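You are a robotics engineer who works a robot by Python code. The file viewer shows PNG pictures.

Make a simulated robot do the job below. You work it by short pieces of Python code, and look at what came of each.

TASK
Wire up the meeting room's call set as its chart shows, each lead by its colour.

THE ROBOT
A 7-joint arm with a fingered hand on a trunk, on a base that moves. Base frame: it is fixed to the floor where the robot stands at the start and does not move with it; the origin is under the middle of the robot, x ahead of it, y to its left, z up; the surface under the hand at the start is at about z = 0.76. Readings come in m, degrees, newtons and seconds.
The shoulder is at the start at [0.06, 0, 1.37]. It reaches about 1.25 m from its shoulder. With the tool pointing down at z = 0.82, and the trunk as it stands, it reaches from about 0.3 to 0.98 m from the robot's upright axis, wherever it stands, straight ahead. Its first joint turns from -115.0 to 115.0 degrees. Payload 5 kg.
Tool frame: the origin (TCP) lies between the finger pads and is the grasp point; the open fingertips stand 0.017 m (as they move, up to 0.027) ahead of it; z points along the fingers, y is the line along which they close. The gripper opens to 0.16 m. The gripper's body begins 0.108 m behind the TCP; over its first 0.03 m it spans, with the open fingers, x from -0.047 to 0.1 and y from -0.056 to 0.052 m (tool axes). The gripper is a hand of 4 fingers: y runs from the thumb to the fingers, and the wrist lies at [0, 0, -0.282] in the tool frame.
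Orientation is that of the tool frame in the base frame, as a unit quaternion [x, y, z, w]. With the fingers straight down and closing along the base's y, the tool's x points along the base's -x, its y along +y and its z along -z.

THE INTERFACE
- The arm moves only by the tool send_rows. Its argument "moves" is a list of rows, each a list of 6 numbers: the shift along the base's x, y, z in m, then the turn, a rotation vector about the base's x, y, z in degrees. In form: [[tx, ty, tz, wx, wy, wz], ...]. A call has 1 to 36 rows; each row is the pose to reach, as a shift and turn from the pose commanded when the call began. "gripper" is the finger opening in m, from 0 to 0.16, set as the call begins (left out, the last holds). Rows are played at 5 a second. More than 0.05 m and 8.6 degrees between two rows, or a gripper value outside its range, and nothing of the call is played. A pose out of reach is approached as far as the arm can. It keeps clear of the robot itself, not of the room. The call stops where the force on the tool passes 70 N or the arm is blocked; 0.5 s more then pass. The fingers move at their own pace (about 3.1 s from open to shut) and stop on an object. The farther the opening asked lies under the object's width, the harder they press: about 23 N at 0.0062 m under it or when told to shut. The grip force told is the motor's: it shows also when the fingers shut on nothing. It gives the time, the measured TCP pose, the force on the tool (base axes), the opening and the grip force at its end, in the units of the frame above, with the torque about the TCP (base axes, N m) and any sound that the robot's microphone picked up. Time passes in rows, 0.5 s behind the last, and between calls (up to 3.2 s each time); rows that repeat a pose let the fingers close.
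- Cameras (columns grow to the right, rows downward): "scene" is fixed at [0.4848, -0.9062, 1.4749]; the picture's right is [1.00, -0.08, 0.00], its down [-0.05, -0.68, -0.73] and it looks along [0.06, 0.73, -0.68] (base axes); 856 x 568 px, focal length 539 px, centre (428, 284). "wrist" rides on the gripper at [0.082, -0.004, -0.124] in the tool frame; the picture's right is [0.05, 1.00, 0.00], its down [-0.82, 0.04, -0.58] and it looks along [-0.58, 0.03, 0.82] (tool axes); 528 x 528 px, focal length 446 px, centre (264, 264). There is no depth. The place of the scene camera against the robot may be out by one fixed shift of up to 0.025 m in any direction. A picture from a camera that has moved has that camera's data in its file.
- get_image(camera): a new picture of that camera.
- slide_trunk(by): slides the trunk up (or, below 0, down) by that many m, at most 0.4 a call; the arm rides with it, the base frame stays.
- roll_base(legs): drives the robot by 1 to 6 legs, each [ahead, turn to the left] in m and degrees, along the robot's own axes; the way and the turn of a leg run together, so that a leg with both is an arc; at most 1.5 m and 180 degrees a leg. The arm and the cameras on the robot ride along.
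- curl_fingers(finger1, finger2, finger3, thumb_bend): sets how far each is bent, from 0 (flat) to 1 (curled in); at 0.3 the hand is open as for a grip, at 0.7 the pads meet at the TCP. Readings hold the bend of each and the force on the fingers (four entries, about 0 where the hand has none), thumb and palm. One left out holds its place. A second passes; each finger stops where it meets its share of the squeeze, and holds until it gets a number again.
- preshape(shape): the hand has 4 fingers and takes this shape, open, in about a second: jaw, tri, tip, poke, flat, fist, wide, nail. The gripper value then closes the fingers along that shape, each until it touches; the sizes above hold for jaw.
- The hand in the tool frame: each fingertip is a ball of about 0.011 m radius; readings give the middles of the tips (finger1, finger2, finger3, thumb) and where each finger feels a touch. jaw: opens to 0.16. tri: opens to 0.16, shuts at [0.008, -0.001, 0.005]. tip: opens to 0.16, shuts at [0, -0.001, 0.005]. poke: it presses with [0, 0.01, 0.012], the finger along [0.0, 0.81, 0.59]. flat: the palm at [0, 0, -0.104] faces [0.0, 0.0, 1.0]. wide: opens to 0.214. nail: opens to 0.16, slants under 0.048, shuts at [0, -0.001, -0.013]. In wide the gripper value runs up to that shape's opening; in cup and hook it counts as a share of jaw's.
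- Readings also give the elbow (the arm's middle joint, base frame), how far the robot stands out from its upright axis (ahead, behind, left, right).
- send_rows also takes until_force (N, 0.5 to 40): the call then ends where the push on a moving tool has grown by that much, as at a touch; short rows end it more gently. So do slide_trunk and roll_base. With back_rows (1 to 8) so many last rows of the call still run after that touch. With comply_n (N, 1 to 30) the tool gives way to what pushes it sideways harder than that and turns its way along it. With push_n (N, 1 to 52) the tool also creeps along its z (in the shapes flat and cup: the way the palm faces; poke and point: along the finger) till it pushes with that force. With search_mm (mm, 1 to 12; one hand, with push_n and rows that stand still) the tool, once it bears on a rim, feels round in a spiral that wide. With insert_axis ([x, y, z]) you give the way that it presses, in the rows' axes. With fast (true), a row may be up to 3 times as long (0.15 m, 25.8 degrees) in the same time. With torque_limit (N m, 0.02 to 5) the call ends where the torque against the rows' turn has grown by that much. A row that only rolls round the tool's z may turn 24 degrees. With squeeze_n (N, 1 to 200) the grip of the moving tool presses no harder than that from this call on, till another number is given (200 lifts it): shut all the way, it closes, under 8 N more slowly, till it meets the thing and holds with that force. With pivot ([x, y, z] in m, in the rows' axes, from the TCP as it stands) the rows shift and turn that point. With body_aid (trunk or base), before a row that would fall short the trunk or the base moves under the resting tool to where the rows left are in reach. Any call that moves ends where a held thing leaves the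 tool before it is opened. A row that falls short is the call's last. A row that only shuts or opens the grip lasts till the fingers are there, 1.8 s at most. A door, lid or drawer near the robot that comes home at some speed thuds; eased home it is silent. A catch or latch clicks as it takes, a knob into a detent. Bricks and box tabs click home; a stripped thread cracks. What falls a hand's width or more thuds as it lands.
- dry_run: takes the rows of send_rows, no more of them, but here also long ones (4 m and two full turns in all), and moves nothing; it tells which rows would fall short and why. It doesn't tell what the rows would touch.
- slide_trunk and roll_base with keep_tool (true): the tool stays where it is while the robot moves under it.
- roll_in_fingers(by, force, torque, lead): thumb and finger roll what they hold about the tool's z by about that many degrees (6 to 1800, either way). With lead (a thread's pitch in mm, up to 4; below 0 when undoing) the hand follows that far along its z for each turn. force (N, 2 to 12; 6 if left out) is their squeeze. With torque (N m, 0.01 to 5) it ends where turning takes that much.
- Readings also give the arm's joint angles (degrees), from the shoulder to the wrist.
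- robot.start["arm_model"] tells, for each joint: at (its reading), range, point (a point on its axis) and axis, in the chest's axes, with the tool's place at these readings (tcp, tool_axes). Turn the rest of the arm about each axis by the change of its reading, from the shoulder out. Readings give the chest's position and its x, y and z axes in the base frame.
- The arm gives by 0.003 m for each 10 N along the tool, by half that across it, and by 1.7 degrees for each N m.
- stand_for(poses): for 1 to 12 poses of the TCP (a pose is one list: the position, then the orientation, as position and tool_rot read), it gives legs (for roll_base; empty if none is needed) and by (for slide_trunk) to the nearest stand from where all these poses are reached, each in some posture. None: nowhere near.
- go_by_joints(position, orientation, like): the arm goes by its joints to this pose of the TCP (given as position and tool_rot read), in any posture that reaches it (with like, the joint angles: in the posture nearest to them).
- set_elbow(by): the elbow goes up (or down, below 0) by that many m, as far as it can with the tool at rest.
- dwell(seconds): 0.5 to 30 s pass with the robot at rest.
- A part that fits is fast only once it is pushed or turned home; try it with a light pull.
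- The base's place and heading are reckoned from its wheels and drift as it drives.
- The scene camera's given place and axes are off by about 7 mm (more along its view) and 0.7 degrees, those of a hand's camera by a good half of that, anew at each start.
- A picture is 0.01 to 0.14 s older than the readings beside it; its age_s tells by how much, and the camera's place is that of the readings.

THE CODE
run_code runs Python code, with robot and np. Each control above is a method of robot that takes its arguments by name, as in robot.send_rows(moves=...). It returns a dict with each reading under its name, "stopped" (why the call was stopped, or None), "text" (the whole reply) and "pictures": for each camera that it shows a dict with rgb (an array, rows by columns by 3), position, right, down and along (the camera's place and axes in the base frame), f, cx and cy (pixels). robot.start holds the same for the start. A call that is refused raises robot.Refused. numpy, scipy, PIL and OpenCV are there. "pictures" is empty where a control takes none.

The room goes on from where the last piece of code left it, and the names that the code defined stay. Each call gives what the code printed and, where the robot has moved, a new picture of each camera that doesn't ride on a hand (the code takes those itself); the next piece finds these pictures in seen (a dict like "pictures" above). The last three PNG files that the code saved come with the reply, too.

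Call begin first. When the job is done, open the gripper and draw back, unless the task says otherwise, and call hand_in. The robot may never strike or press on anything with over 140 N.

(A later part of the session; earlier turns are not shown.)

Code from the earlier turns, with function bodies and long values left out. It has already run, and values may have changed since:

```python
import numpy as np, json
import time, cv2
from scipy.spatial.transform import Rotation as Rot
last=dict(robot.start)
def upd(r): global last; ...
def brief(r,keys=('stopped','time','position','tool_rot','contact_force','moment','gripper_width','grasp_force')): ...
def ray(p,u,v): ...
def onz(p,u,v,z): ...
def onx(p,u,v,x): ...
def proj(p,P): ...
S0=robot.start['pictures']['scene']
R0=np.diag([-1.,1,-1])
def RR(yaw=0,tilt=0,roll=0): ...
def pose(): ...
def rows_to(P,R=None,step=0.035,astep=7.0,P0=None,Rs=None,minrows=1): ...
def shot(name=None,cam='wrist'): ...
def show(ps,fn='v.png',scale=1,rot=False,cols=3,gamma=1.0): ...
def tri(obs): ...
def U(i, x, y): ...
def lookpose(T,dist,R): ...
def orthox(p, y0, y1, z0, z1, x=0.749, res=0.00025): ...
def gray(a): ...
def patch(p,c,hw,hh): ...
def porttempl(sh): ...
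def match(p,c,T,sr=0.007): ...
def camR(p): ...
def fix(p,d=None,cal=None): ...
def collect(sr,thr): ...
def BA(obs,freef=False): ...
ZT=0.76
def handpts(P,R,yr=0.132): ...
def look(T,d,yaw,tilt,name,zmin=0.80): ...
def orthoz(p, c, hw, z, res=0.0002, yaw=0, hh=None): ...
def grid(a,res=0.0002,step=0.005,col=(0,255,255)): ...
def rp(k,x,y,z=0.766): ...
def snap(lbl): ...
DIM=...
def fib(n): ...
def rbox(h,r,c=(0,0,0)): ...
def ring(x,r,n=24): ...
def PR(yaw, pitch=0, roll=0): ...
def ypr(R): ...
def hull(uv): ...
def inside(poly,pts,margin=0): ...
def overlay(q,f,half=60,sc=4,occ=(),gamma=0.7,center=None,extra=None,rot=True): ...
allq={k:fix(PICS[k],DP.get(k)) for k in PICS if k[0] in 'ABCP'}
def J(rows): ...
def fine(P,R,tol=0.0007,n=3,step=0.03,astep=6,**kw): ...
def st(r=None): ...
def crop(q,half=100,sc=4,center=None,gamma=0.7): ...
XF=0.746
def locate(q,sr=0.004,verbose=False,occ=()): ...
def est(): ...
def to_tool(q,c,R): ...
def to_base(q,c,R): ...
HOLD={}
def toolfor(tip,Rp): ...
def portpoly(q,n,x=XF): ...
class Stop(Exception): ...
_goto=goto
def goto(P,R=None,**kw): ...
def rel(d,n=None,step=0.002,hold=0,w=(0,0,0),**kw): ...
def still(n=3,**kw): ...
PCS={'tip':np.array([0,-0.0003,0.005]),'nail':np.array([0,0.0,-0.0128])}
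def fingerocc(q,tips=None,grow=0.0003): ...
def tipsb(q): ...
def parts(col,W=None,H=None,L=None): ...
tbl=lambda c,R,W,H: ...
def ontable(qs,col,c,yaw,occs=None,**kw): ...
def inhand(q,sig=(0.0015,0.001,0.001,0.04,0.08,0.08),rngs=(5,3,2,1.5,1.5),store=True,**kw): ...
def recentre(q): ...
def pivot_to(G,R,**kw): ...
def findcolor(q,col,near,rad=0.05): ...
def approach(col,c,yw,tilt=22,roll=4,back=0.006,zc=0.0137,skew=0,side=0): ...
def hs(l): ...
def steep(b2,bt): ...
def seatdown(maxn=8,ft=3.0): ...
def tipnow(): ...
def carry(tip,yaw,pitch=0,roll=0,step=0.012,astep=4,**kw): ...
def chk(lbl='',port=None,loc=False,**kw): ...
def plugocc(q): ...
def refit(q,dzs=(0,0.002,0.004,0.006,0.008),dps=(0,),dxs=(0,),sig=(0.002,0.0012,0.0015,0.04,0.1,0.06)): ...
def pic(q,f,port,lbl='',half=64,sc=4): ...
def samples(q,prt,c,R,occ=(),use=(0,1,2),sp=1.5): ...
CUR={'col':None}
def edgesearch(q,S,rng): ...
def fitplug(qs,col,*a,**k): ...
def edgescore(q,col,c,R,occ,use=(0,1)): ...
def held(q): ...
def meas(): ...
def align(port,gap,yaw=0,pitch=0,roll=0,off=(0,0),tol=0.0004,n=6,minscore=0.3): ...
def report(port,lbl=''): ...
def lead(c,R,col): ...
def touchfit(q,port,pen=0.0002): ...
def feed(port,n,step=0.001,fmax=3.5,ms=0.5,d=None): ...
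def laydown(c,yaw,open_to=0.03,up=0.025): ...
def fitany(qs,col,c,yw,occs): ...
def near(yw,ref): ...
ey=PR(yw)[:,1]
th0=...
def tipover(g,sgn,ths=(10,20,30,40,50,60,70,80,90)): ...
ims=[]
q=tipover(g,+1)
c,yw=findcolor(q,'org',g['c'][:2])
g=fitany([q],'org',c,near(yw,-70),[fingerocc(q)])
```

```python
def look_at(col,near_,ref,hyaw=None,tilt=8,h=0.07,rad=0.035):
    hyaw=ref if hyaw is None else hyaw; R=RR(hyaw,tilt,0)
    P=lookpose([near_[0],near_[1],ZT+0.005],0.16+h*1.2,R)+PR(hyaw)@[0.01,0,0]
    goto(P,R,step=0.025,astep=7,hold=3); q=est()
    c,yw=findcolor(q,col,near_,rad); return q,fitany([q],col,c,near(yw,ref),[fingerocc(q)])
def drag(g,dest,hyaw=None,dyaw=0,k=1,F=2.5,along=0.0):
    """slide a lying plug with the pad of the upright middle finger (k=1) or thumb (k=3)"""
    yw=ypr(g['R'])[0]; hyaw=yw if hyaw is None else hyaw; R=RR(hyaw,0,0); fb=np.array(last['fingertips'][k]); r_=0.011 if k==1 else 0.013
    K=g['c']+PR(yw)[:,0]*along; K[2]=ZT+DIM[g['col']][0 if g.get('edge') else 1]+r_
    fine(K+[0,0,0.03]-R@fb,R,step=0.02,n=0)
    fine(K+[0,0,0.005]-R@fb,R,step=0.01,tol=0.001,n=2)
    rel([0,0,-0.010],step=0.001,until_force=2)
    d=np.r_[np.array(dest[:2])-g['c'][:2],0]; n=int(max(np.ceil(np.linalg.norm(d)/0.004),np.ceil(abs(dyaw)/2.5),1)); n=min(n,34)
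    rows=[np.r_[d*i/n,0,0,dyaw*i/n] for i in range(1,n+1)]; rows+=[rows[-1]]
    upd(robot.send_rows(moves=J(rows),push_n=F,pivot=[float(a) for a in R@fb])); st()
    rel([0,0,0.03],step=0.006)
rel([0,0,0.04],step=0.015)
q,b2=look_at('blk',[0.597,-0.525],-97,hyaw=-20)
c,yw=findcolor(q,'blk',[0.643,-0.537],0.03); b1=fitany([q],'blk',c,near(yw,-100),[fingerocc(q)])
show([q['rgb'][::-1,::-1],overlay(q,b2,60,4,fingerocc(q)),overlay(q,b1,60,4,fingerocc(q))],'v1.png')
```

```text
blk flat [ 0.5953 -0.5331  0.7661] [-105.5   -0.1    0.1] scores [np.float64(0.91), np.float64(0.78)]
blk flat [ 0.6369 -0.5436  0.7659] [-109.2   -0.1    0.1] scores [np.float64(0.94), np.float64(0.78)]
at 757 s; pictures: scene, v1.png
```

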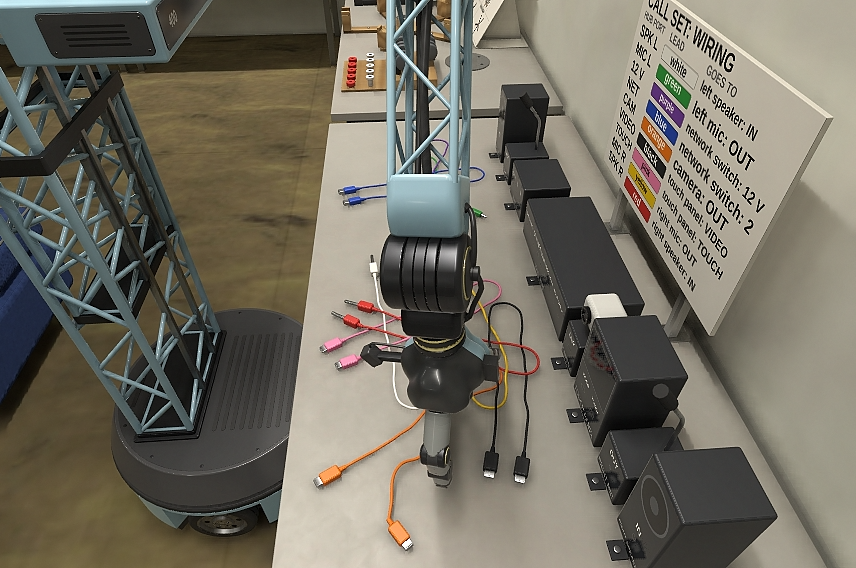

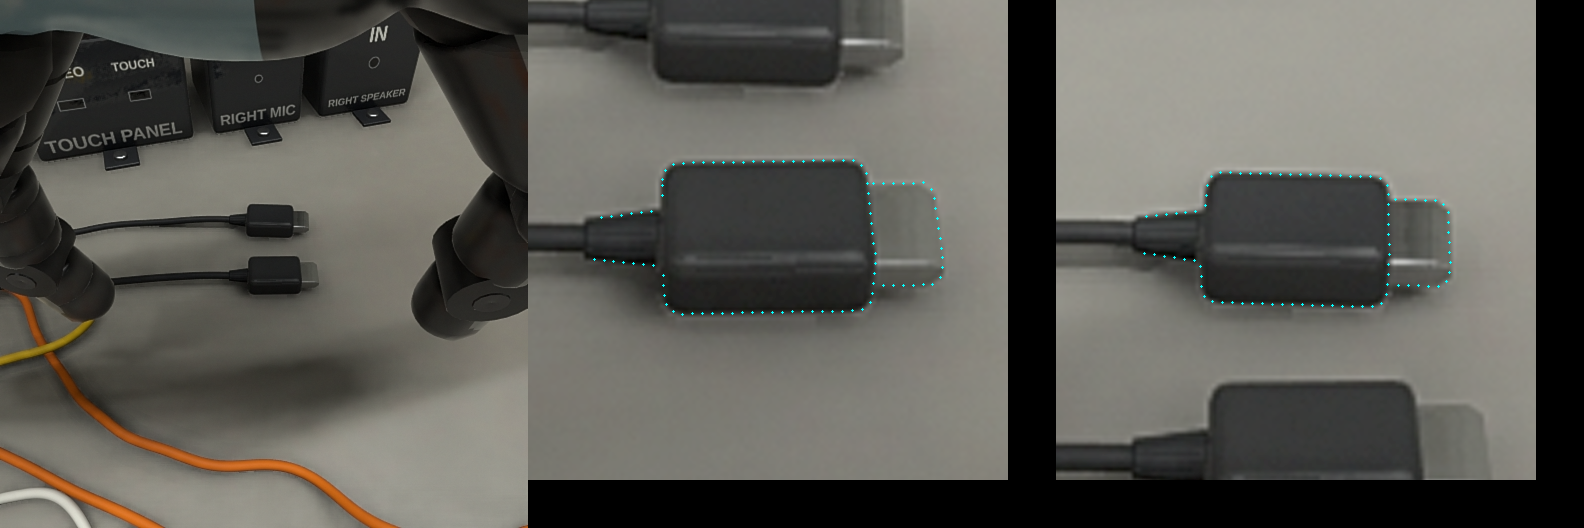

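```python
drag(b2,[0.525,-0.512],hyaw=15,dyaw=-8)
drag(b1,[0.597,-0.545],hyaw=15,dyaw=0)
rel([0,0,0.03],step=0.015)
pivot_to([0.56,-0.52,0.86],RR(-30,10),step=0.02)
upd(robot.preshape(shape='nail')); still(16,gripper=0.029,squeeze_n=200); PC=PCS['nail']
q,b1=look_at('blk',[0.597,-0.545],-105)
show([q['rgb'][::-1,::-1],overlay(q,b1,60,4,fingerocc(q))],'v1.png')
```

```text
t 766.1 pos [0.5342, -0.5761, 0.7784] F [0.5, -0.7, 2.4] w 0.1096 gf 0.1 ff [0.1, 2.5, 0.1, 0.0, 0.0, 0.1] tips [0.0002, 0.0663, 0.0057] [0.0, -0.0671, 0.0044] b [0.02, 0.42, 0.01, 0.43] | touch: [-, [0.0022, 0.0687, 0.0183], -, -]
t 777.0 pos [0.6146, -0.6082, 0.785] F [0.2, 0.6, 0.5] w 0.1107 gf 0.0 ff [0.0, 0.0, 0.0, 0.0, 0.0, 0.0] tips [-0.0001, 0.0651, 0.0073] [0.0, -0.0671, 0.0044] b [0.02, 0.43, 0.01, 0.43] | 
blk flat [ 0.579  -0.5369  0.7656] [-124.6   -0.    -0. ] scores [np.float64(0.54), np.float64(0.46)]
at 791 s; pictures: scene, v1.png
```

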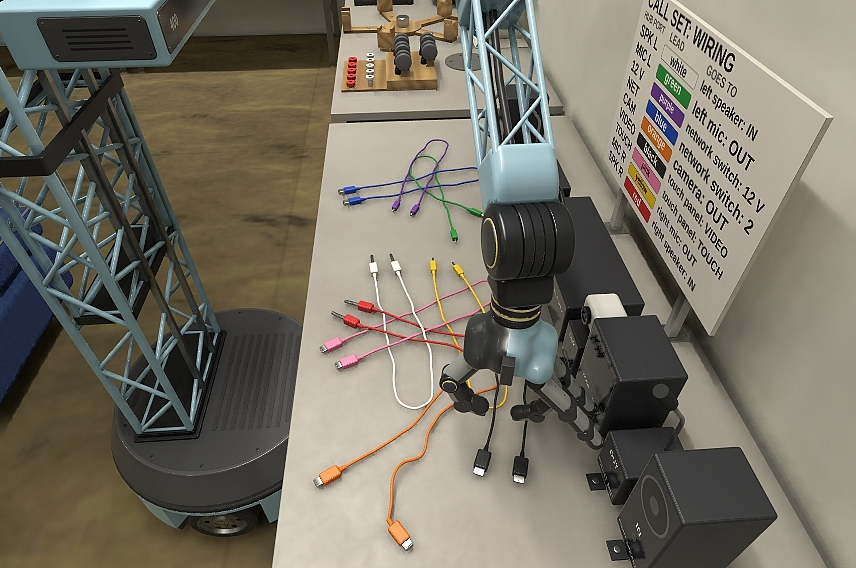

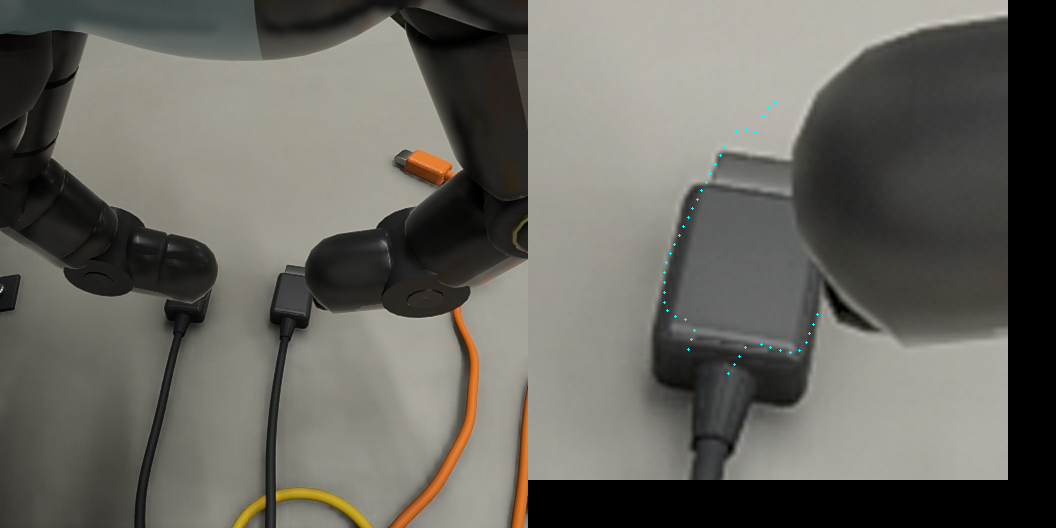

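```python
print(tipsb(est()),last['contact_force'])
rel([-0.05,0,0.04],step=0.015)
rows=[]
for k,y1 in [('B0',0.37),('B2',0.17),('B6',-0.24),('B8',-0.40),('B9',-0.52)]:
    a=orthox(allq[k],y1-0.2,y1,0.755,0.96,x=0.746,res=0.0006).copy()
    for y in np.arange(np.ceil((y1-0.2)*25)/25,y1,0.04):
        c=int((y1-y)/0.0006); cv2.line(a,(c,330),(c,342),(255,255,0),1); cv2.putText(a,'%.2f'%y,(c-18,326),0,0.4,(255,255,0),1)
    for z in np.arange(0.76,0.96,0.02):
        c=int((0.96-z)/0.0006); cv2.line(a,(0,c),(10,c),(255,255,0),1); cv2.putText(a,'%.2f'%z,(12,c+4),0,0.4,(255,255,0),1)
    rows.append(a)
show(rows,'v1.png',cols=3,gamma=0.7)
sq=dict(S0)
for n,uv,y in [('RS top',(654,453),-0.62),('panel top',(597,318),-0.41),('LS top',(503,97),0.267),('Rmic head',(660,391),-0.57),('Lmic head',(524,95),0.2),('hub top',(528,199),-0.01),('hub tab',(533,280),-0.164),('cam lens',(585,316),-0.364)]:
    o,d=ray(sq,*uv); print(n,o+d*(y-o[1])/d[1])
```

```text
[[ 0.7336 -0.495   0.8289]
 [ 0.6334 -0.4983  0.8331]
 [ 0.7227 -0.5528  0.8411]
 [ 0.5839 -0.4842  0.8361]] [-3.8, -0.2, -0.3]
RS top [ 0.757  -0.62    0.9359]
panel top [ 0.7606 -0.41    0.93  ]
LS top [0.7508 0.267  0.9506]
Rmic head [ 0.7709 -0.57    0.9794]
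Lmic head [0.7811 0.2    0.9834]
hub top [ 0.7598 -0.01    0.8588]
hub tab [ 0.7462 -0.164   0.7782]
cam lens [ 0.7663 -0.364   0.8855]
at 793 s; pictures: scene, v1.png
```

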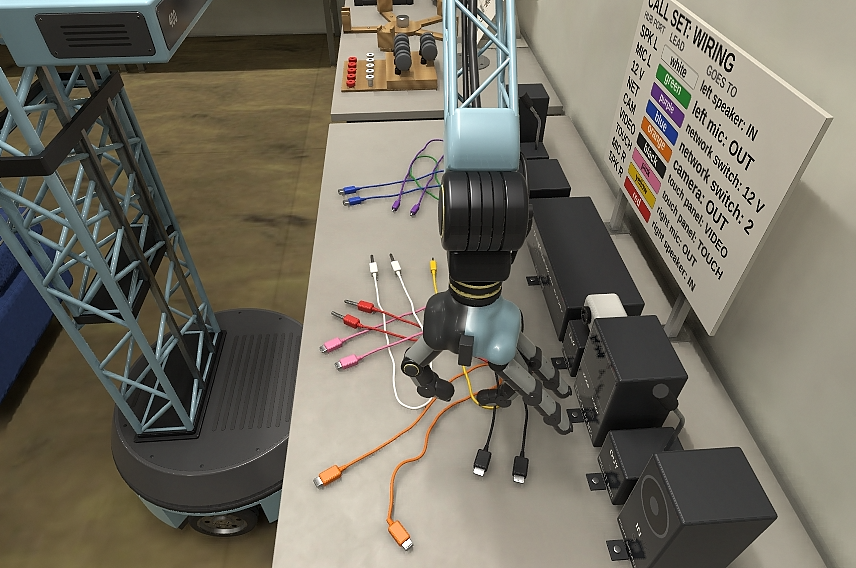

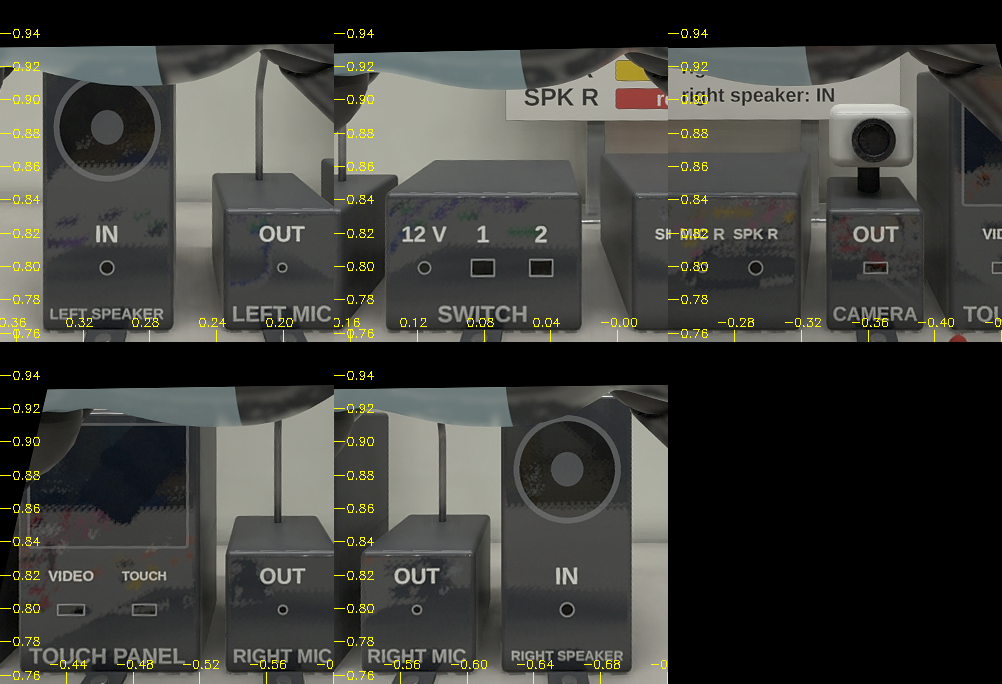

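```python
BOX={'LS':(0.746,0.86,0.265,0.347,0.76,0.935),'LM':(0.746,0.84,0.167,0.235,0.76,0.837),'LMneck':(0.75,0.83,0.185,0.217,0.83,0.99),'SW':(0.746,0.85,0.022,0.139,0.76,0.844),'HUB':(0.746,0.87,-0.319,-0.010,0.76,0.844),
'CAM':(0.746,0.83,-0.394,-0.335,0.76,0.837),'CAMh':(0.744,0.81,-0.393,-0.336,0.855,0.90),'TP':(0.746,0.85,-0.518,-0.411,0.76,0.922),'RM':(0.746,0.84,-0.603,-0.536,0.76,0.837),'RMneck':(0.75,0.83,-0.586,-0.553,0.83,0.99),'RS':(0.746,0.86,-0.70,-0.619,0.76,0.935),'CHART':(0.87,1.0,-0.45,0.12,0.76,1.4)}
def handsph(tips=None):
    t=np.array(tips if tips is not None else last['fingertips']); S=[];N=[]
    def cap(a,b,r,nm,n=5):
        for s in np.linspace(0,1,n): S.append(np.r_[np.array(a)*(1-s)+np.array(b)*s,r]); N.append(nm)
    for k,nm in((0,'f1'),(2,'f3')):
        x=t[k][0]
        if t[k][1]>0.08: 
            cap(t[k],t[k],0.0112,nm,1); cap(t[k]*0.8+0.2*np.array([x,0.04,-0.12]),[x,0.04,-0.12],0.013,nm,8)
        else: cap(t[k],[x,0.05,-0.06],0.016,nm); cap([x,0.05,-0.06],[x,0.04,-0.12],0.014,nm)
    nail=t[1][2]<-0.003
    d=t[1]+0.026*(np.array([0,0.96,-0.28]) if nail else np.array([0,0.72,-0.69])); p=[0,t[1][1]+(0.052 if nail else 0.036),-0.057]
    cap(t[1],d,0.0112,'f2'); cap(d,p,0.0135,'f2'); cap(p,[0,0.04,-0.12],0.014,'f2')
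    d=t[3]+0.026*(np.array([0,-0.93,-0.36]) if nail else np.array([0,-0.55,-0.83])); p=[0,t[3][1]-(0.049 if nail else 0.04),-0.058]
    cap(t[3],d,0.013,'th'); cap(d,p,0.016,'th'); cap(p,[0,-0.038,-0.12],0.018,'th')
    for x in(-0.025,0.025):
        for y in(-0.032,0,0.032): cap([x,y,-0.133],[x,y,-0.15],0.026,'palm',2)
    cap([0.09,-0.005,-0.135],[0.09,-0.005,-0.135],0.024,'cam',1); cap([0,0,-0.2],[0,0,-0.30],0.065,'wrist',3)
    return np.array(S),N
BXL=np.array([[b[0],b[2],b[4]] for b in BOX.values()]); BXH=np.array([[b[1],b[3],b[5]] for b in BOX.values()]); BXN=list(BOX)
def clearance(P,R,tips=None,skip=()):
    S,N=handsph(tips); C=S[:,:3]@R.T+P
    d=np.linalg.norm(np.maximum(np.maximum(BXL[None]-C[:,None],C[:,None]-BXH[None]),0),axis=2)-S[:,3:]
    for i,n in enumerate(N):
        if n in skip: d[i]=1
    i,j=np.unravel_index(d.argmin(),d.shape); return round(float(d[i,j]),4),N[i],BXN[j]
MARGIN={'m':0.003,'skip':()}
def pathcheck(P,R):
    p0,r0=pose(); R=r0 if R is None else R; w=Rot.from_matrix(R@r0.T).as_rotvec(); c0=clearance(p0,r0,skip=MARGIN['skip'])[0]
    for s in np.linspace(0.08,1,12):
        c=clearance(p0+(np.array(P)-p0)*s,Rot.from_rotvec(w*s).as_matrix()@r0,skip=MARGIN['skip'])
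        if c[0]<min(MARGIN['m'],c0-0.0012): raise Stop('path too near: %s at %.2f'%(c,s))
def goto(P,R=None,**kw):
    pathcheck(P,R); r=_goto(P,R,**kw)
    if r['stopped'] and 'until_force' not in kw: st(r); raise Stop(r['stopped'])
    return r
def shift(g,dest,dyaw=0,flip=False,tilt=4,lift=0.004):
    """move a lying plug a short way in a light tip pinch (shape tip, opened W+0.012)"""
    col=g['col']; yw=ypr(g['R'])[0]; hy=yw+(180 if flip else 0); hy=near2(hy); R=RR(hy,tilt,0); G=g['c'].copy(); G[2]=ZT+0.0145
    q=fine(G+[0,0,0.02]-R@PCS['tip'],R,step=0.02,n=1)
    g2=fitany([q],col,g['c'],yw,[fingerocc(q)])
    if g2['score']>0.7: G[:2]=g2['c'][:2]
    fine(G+[0,0,0.008]-R@PCS['tip'],R,step=0.01,tol=0.001,n=2)
    rel([0,0,-0.013],step=0.0015,until_force=3); print('heights',((tipsb(est())[:,2]-ZT)*1000).round(1))
    w0=last['gripper_width']; still(8,gripper=0,squeeze_n=12); upd(robot.curl_fingers(finger1=0,finger3=0)); print('grip',last['finger forces'])
    G2=np.r_[dest[:2],ZT+0.0145+lift]; rel([0,0,lift],step=0.002)
    goto(G2-RR(hy+dyaw,tilt,0)@PCS['tip'],RR(hy+dyaw,tilt,0),step=0.006,astep=2.5,until_force=15); print('moved',last['stopped'],last['finger forces'])
    rel([0,0,-lift+0.001],step=0.002); still(4,gripper=w0,squeeze_n=200); rel([0,0,0.03],step=0.008)
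def near2(y):
    cur=ypr(pose()[1]@R0.T)[0]; return (y-cur+180)%360-180+cur
pivot_to([0.55,-0.52,0.88],RR(-10,5),step=0.02)
upd(robot.preshape(shape='tip')); still(16,gripper=0.031,squeeze_n=200); PC=PCS['tip']
pivot_to([0.57,-0.53,0.86],RR(60,0),step=0.02,hold=3); q=est(); print(last['joint angles'])
c,yw=findcolor(q,'blk',[0.583,-0.53],0.025); b2=fitany([q],'blk',c,near(yw,-110),[fingerocc(q)])
c,yw=findcolor(q,'blk',[0.637,-0.543],0.025); b1=fitany([q],'blk',c,near(yw,-110),[fingerocc(q)])
show([q['rgb'][::-1,::-1],overlay(q,b2,50,4,fingerocc(q)),overlay(q,b1,50,4,fingerocc(q))],'v1.png')
```

```text
[24.1, 71.3, -33.2, 85.3, -127.2, -40.0, -51.1]
blk flat [ 0.5844 -0.5295  0.7658] [-113.9   -0.    -0.1] scores [np.float64(0.94), np.float64(0.37)]
blk flat [ 0.6354 -0.5436  0.7658] [-108.3    0.    -0. ] scores [np.float64(0.97), np.float64(0.68)]
at 806 s; pictures: scene, v1.png
```

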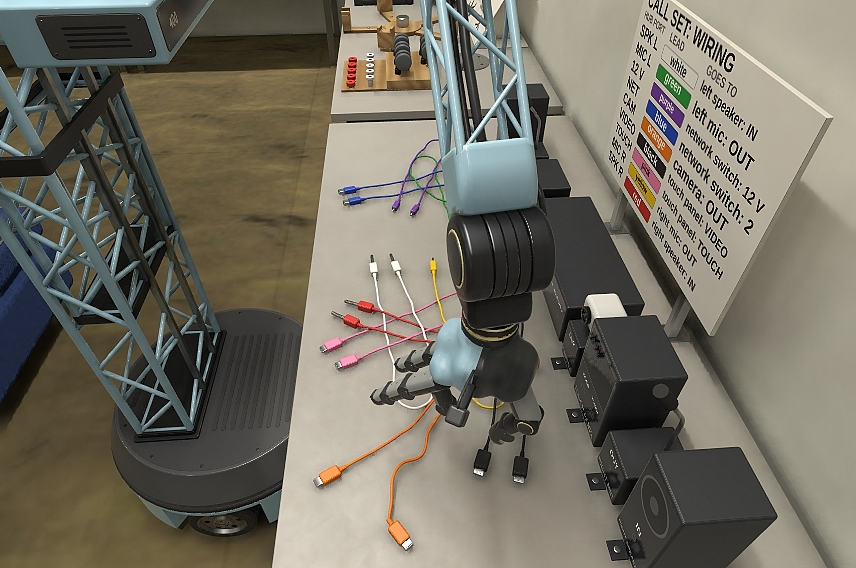

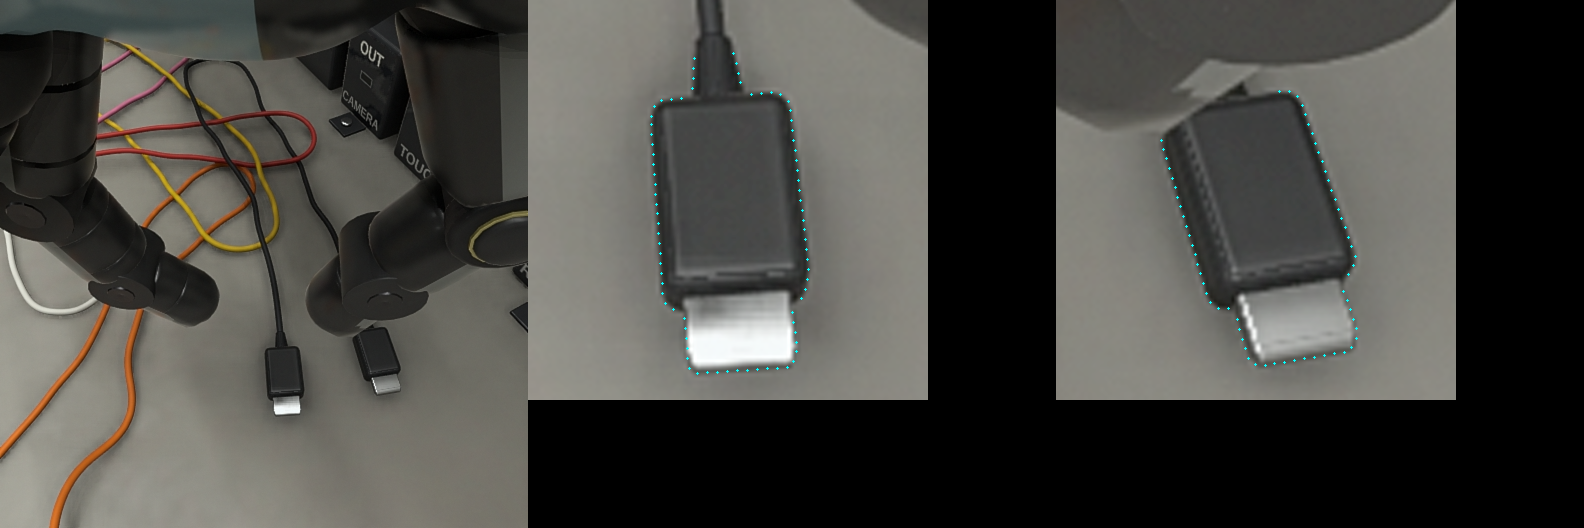

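```python
shift(b2,[0.535,-0.507],dyaw=-12,flip=True)
shift(b1,[0.597,-0.548],dyaw=-10,flip=True)
pivot_to([0.55,-0.54,0.87],RR(40,0),step=0.02,hold=3); q=est()
c,yw=findcolor(q,'blk',[0.535,-0.507],0.025); b2=fitany([q],'blk',c,near(yw,-120),[fingerocc(q)])
c,yw=findcolor(q,'blk',[0.597,-0.548],0.025); b1=fitany([q],'blk',c,near(yw,-120),[fingerocc(q)])
show([q['rgb'][::-1,::-1]],'v1.png')
```

```text
blk flat [ 0.5839 -0.5291  0.7663] [-113.7    0.     0. ] scores [np.float64(0.92), np.float64(0.42)]
heights [31.8 14.2 34.9 15.4]
grip [0.0, 10.1, 0.1, 0.0, 9.6, 0.0]
moved None [0.0, 9.9, 0.0, 0.0, 9.1, 0.1]
blk flat [ 0.6348 -0.543   0.7664] [-108.2    0.    -0. ] scores [np.float64(0.94), np.float64(0.41)]
heights [29.3 13.8 36.2 15.3]
grip [0.0, 9.3, 0.0, 0.1, 9.3, 0.0]
moved None [0.0, 9.2, 0.0, 0.0, 8.6, 0.0]
blk flat [ 0.5376 -0.5087  0.7658] [-127.6    0.     0.2] scores [np.float64(0.95), np.float64(0.39)]
blk flat [ 0.6045 -0.5453  0.7655] [-154.5    0.    -0. ] scores [np.float64(0.51), np.float64(0.38)]
at 841 s; pictures: scene, v1.png
```

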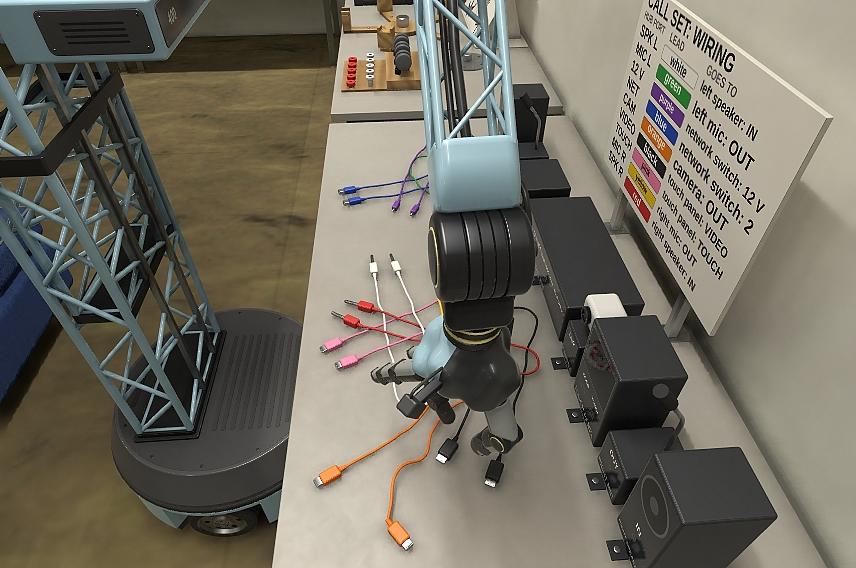

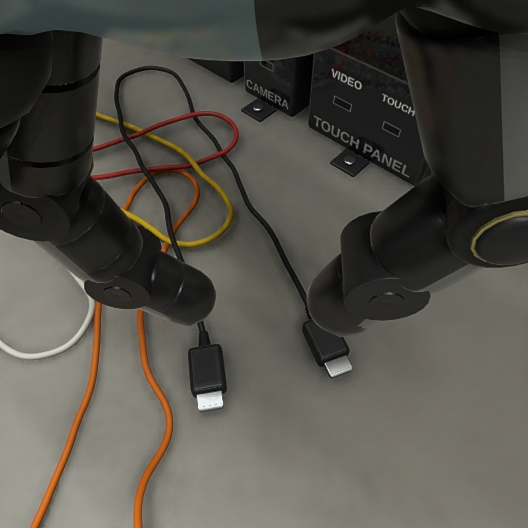

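```python
def pick(col,c,yw,tilt=26,roll=1.0,back=0.0085,skew=0,sq=16,lift=0.03):
    global PC; PC=PCS['nail']; yw=near2(yw)
    R=RR(yw+skew,tilt,roll); G=np.array([c[0],c[1],ZT+0.0133])+PR(yw)@[-back,0,0]
    q=fine(G+[0,0,0.022]-R@PC,R,step=0.02,n=1)
    f=fitany([q],col,c,yw,[fingerocc(q)])
    if f['score']<0.7 or (f['edge'] and col in('blk','org','pnk','blu')): ims.append(overlay(q,f,80,3,fingerocc(q))); raise Stop('plug not as expected')
    yw=near2(ypr(f['R'])[0]); R=RR(yw+skew,tilt,roll); G=f['c']+PR(yw)@[-back,0,0]; G[2]=ZT+0.0133
    q=fine(G+[0,0,0.010]-R@PC,R,tol=0.0007)
    rel([0,0,-0.008],step=0.002,hold=1); q=seatdown(ft=2.0)
    f=ontable([q],col,f['c'],yw,[fingerocc(q)],use=(0,1)); B=np.round(1000*(tipsb(q)[[1,3]]-f['c'])@f['R'],1); print('balls in plug',B.tolist())
    HOLD['col']=col; HOLD['c'],HOLD['R']=to_tool(q,f['c'],f['R']); HOLD['q0']=q; HOLD['f0']=f
    ims.append(overlay(q,f,80,3,fingerocc(q)))
    if B[:,2].max()+DIM[col][1]*500>15.5: raise Stop('pinch sits too high')
    still(10,gripper=0.0,squeeze_n=sq); print('shut',last['finger forces'],last['gripper_width'])
    upd(robot.curl_fingers(finger1=0,finger3=0))
    rel([0,0,lift],step=0.004,hold=3); recentre(est()); return chk('lift',use=(0,1),sig=(0.0007,0.001,0.0007,0.04,0.03,0.03))
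ims=[]
try:
    pivot_to([0.55,-0.53,0.88],RR(-50,10),step=0.02)
    upd(robot.preshape(shape='nail')); still(16,gripper=0.029,squeeze_n=200); PC=PCS['nail']
    pivot_to([0.585,-0.535,0.84],RR(-118,26,1),step=0.02)
    q,f=pick('blk',[0.598,-0.548],-118); st()
finally: show(ims,'v1.png')
```

```text
blk flat [ 0.5982 -0.5451  0.7666] [-117.     0.    -0.1] scores [np.float64(0.91), np.float64(0.32)]
heights [13.5 16.6 34.8 14.1] [14.4, 0.0, 0.0, 0.0, 0.6, 0.0] [-4.5, 0.6, 15.2]
blk [ 0.598  -0.5459  0.7668] [-117.5    0.1   -0.2] rms 0.25 133
balls in plug [[-9.4, 24.7, 9.9], [-10.5, -27.0, 7.2]]
shut [16.7, 11.9, 0.0, 0.0, 12.4, 0.0] 0.0131
inhand tip [ 0.5872 -0.5656  0.7925] ypr [-118.1    4.2   -5.9] rel hand [ -1.1 -21.9  -7.4] balls in plug [[-7.8, 17.7, 9.9], [-9.2, -19.1, 8.4]] rms 0.23 73
t 868.6 pos [0.6001, -0.5433, 0.7878] F [-0.29, -0.03, -0.42] w 0.1275 gf 8.7 ff [0.1, 9.1, 0.0, 0.0, 9.0, 0.0] tips [-0.0005, 0.018, -0.0114] [0.0003, -0.0187, -0.0149] b [0.05, 0.72, 0.0, 0.57] | touch: [-, [0.0005, 0.0101, -0.009], -, [0.0029, -0.01, -0.0099]]
at 869 s; pictures: scene, v1.png
```

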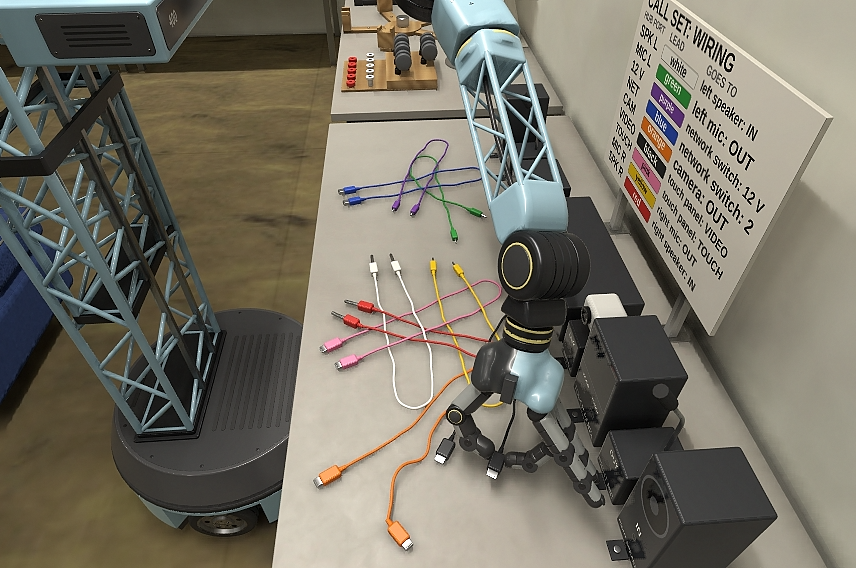

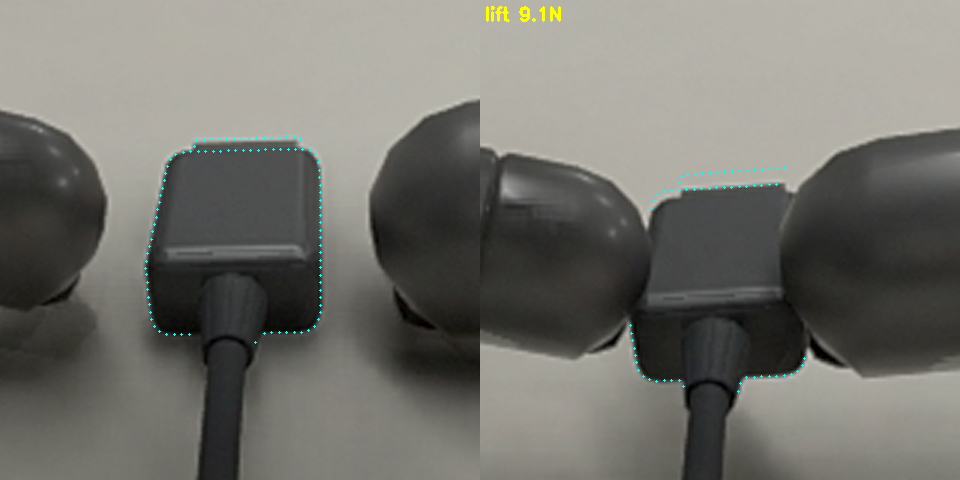

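```python
_samples=samples
def samples(q,prt,c,R,occ=(),use=(0,1,2),sp=1.5):
    if CUR['col'] in('blk','wht'):
        S=_samples(q,prt,c,R,occ,(0,1,2),sp); uv=proj(q,prt[2]@R.T+c); tp=uv[hull(uv)]
        return [s for s in S if not(s[0]==0 and inside(tp,[s[4]],1.2)[0])]
    return _samples(q,prt,c,R,occ,use,sp)
ims=[]
try:
    pivot_to([0.585,-0.565,0.80],RR(-108,12,1),step=0.006,astep=3)
    HOLD['c'],HOLD['R']=HOLD['c'],HOLD['R']@PR(0,-4)
    pivot_to([0.585,-0.565,0.782],RR(-108,20,5),step=0.004,astep=3,hold=1)
    rel([0,0,-0.006],step=0.001,until_force=2.5); still(4,gripper=0.029,squeeze_n=200); rel([0,0,0.03],step=0.006,hold=3)
    q=est(); c,yw=findcolor(q,'blk',[0.583,-0.575],0.02); b1=fitany([q],'blk',c,near(yw,-108),[fingerocc(q)]); ims.append(overlay(q,b1,80,3,fingerocc(q)))
    if b1['score']<0.75: b1=fitany([q],'blk',[0.583,-0.574],-110,[fingerocc(q)])
    q,f=pick('blk',b1['c'],ypr(b1['R'])[0],tilt=25); st()
finally: show(ims,'v1.png')
```

```text
blk flat [ 0.5816 -0.5725  0.7662] [-108.8   -0.3   -0.2] scores [np.float64(0.93), np.float64(0.39)]
blk flat [ 0.5816 -0.5727  0.767 ] [-108.7   -0.3    0.1] scores [np.float64(0.87), np.float64(0.31)]
heights [10.3 12.8 29.7 13.8] [0.9, 0.5, 0.0, 0.1, 5.8, 0.0] [-2.1, -1.0, 6.6]
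blk [ 0.5821 -0.5712  0.7662] [-108.7   -0.5    0.1] rms 0.24 139
balls in plug [[-6.4, 25.0, 6.5], [-7.6, -26.3, 7.6]]
shut [5.1, 13.1, 0.1, 0.0, 13.3, 0.0] 0.0142
inhand tip [ 0.5729 -0.5935  0.7933] ypr [-110.3   -0.8   -2.6] rel hand [ -1.7 -25.9  -4.3] balls in plug [[-6.6, 19.2, 5.2], [-7.9, -18.4, 6.8]] rms 0.24 73
t 891.7 pos [0.5821, -0.5713, 0.7888] F [0.34, -0.14, 0.17] w 0.1363 gf 8.6 ff [0.0, 8.6, 0.0, 0.0, 8.4, 0.0] tips [-0.0003, 0.0189, -0.0107] [0.0001, -0.0185, -0.0152] b [0.0, 0.71, 0.03, 0.57] | touch: [-, [0.0, 0.0109, -0.011], -, [0.0, -0.0095, -0.012]]
at 892 s; pictures: scene, v1.png
```

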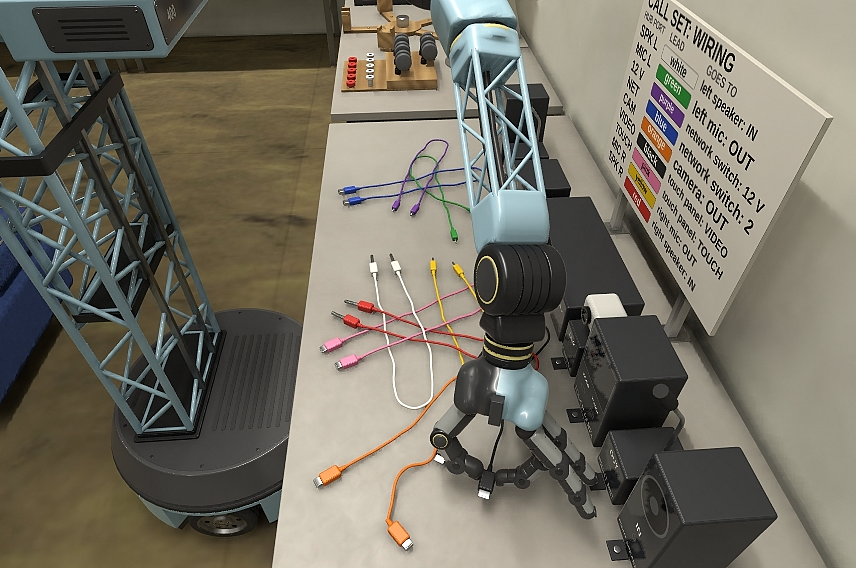

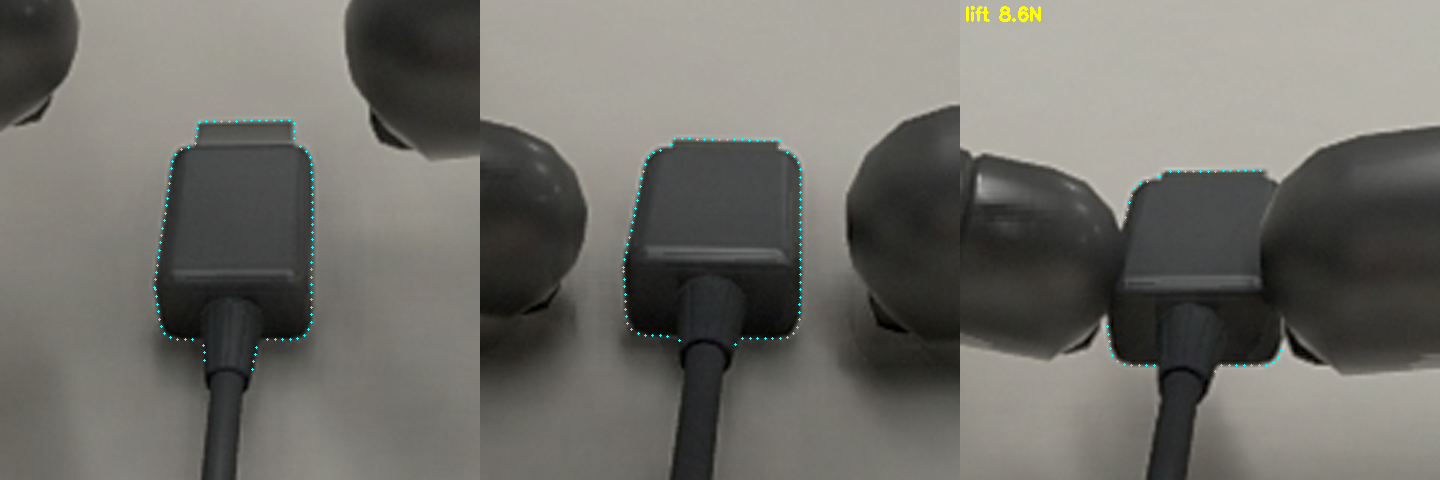

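```python
def cchk(lbl):
    q=est(); f=held(q); a=overlay(q,f,70,2.5 and 3,fingerocc(q),center=proj(q,q['Pt']+q['Rt']@(PC+[-0.003,0,0.006])),gamma=0.6)
    cv2.putText(a,'%s %.1fN s%.2f'%(lbl,last['finger forces'][1],f['score']),(5,20),0,0.6,(255,255,0),2); ims.append(a); print(lbl,round(f['score'],2),last['contact_force'],last['finger forces'][1],last['touch'][1],last['touch'][3]); return f['score']
ims=[]
try:
    carry([0.585,-0.59,0.825],-95)
    carry([0.64,-0.55,0.835],-45,hold=1); cchk('a')
    carry([0.675,-0.46,0.84],0)
    carry([0.68,-0.36,0.84],20,hold=1); cchk('b')
    carry([0.68,-0.26,0.835],20)
    carry([0.685,-0.198,0.815],3,hold=2); cchk('c')
finally: show(ims+[est()['rgb'][::-1,::-1]],'v1.png',cols=2)
```

```text
a 0.82 [-0.6, 0.0, -0.2] 8.6 [-0.0005, 0.0108, -0.0112] [0.0008, -0.0091, -0.0113]
b 0.87 [0.1, -0.3, 0.0] 8.6 [0.0, 0.0114, -0.0109] [0.0013, -0.0092, -0.0111]
c 0.8 [0.7, -0.2, 0.1] 8.5 [0.0002, 0.0113, -0.0109] [0.0014, -0.0093, -0.0104]
at 905 s; pictures: scene, v1.png
```

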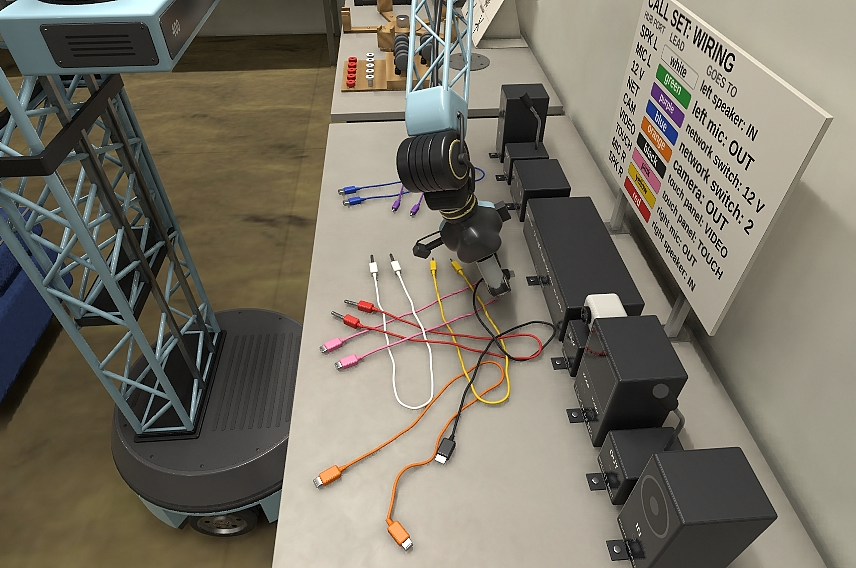

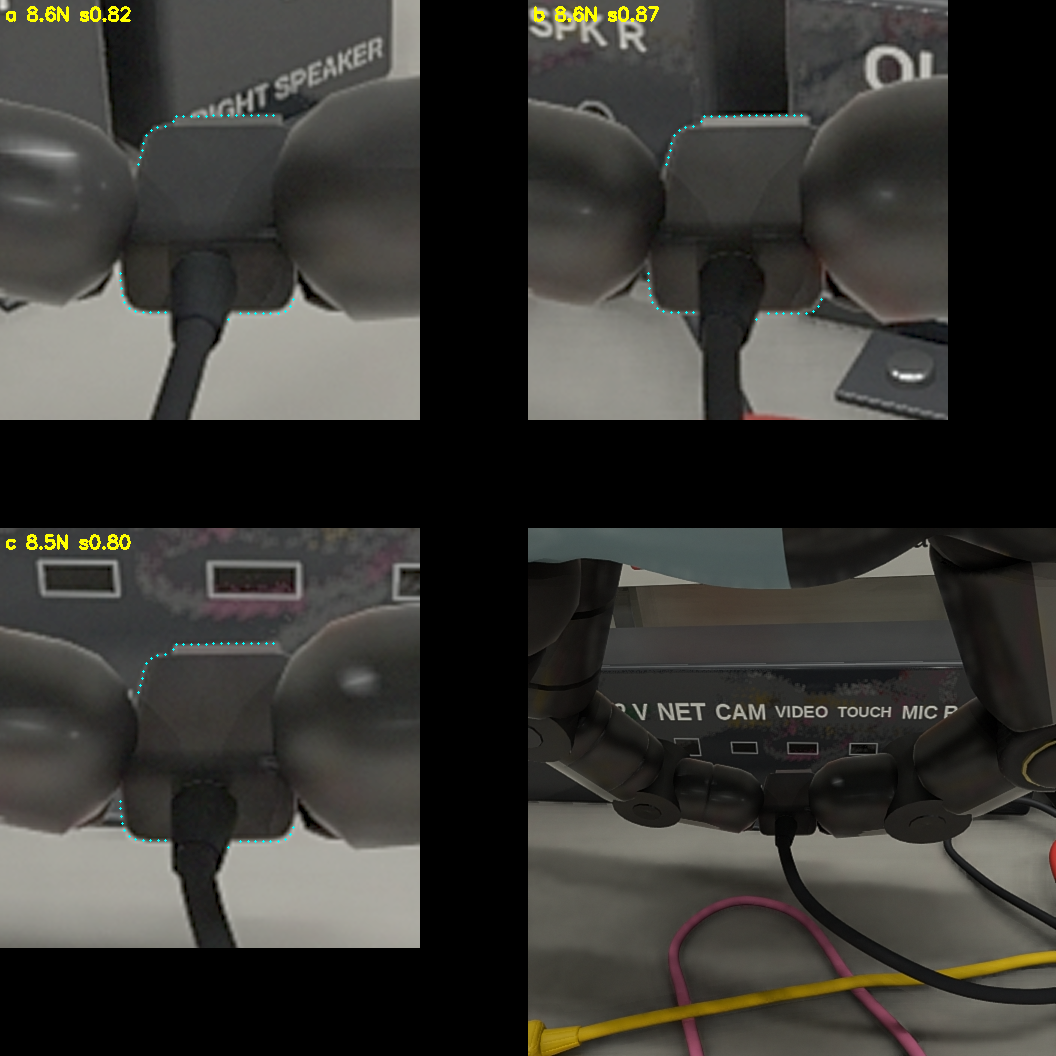

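```python
def touchcal(port,yaw=4,dz=0.008,dy=0,pitch=0,roll=0):
    col=HOLD['col']
    align(port,0.014,yaw=yaw,pitch=pitch,roll=roll,off=(dy,dz),n=2,tol=0.002)
    align(port,0.005,yaw=yaw,pitch=pitch,roll=roll,off=(dy,dz),n=2,tol=0.001)
    for i in range(14):
        r=rel([0.0008,0,0],n=1,hold=3); q,f=meas(); e=(lead(f['c'],f['R'],col)-XF)*1000
        if r['mean force'][0]<-1.2: break
    print('touch at',round(e,1),r['mean force'],r['moment'],r['finger forces'],'score',round(f['score'],2),'f3x',tipsb(q)[2][0]+0.011)
    pic(q,f,port,'touch'); ok=r['mean force'][0]<-1.2 and r['finger forces'][2]<0.4
    if ok:
        tipq=f['tip']; d=tipq-q['position']; d/=d[0]; sh=d*(0.0001*abs(r['mean force'][0])-e/1000); HOLD['c']=HOLD['c']+q['Rt'].T@sh; print('shift along ray mm',np.round(sh*1000,1))
    rel([-0.004,0,0],step=0.002,hold=1); return ok
ims=[]
try:
    MARGIN['m']=0.0
    if touchcal('hVID',yaw=4):
        q,f=align('hVID',0.002,yaw=2,pitch=0); report('hVID','pre')
finally: show(ims,'v1.png')
```

```text
align 1 [0.  0.6 1.1] [ 0.2 -0.4  0.2] score 0.77
locate: no features
 align 1 [ 0.6 -1.6 -0.2] [ 0.2 -0.3  0.1] score 0.74
locate: no features
locate: no features
locate: no features
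locate: no features
locate: no features
touch at -1.9 [-2.45, -0.08, 0.06] [-0.02, -0.01, 0.02] [0.1, 8.9, 0.1, 0.1, 8.6, 0.1] score 0.54 f3x 0.7383927485269908
shift along ray mm [ 2.2  0.3 -1.1]
 align 4 [-0.4  0.4  0.1] [-0.3  0.3 -0. ] score 0.54
pre depth -1.6 dy -0.4 dz -0.1 ypr [2.  0.3 0.3] score 0.53 f3x 0.7406 F [0.21, -0.11, -0.28] ff [0.0, 8.7, 0.1, 0.1, 8.5, 0.0]
at 919 s; pictures: scene, v1.png
```

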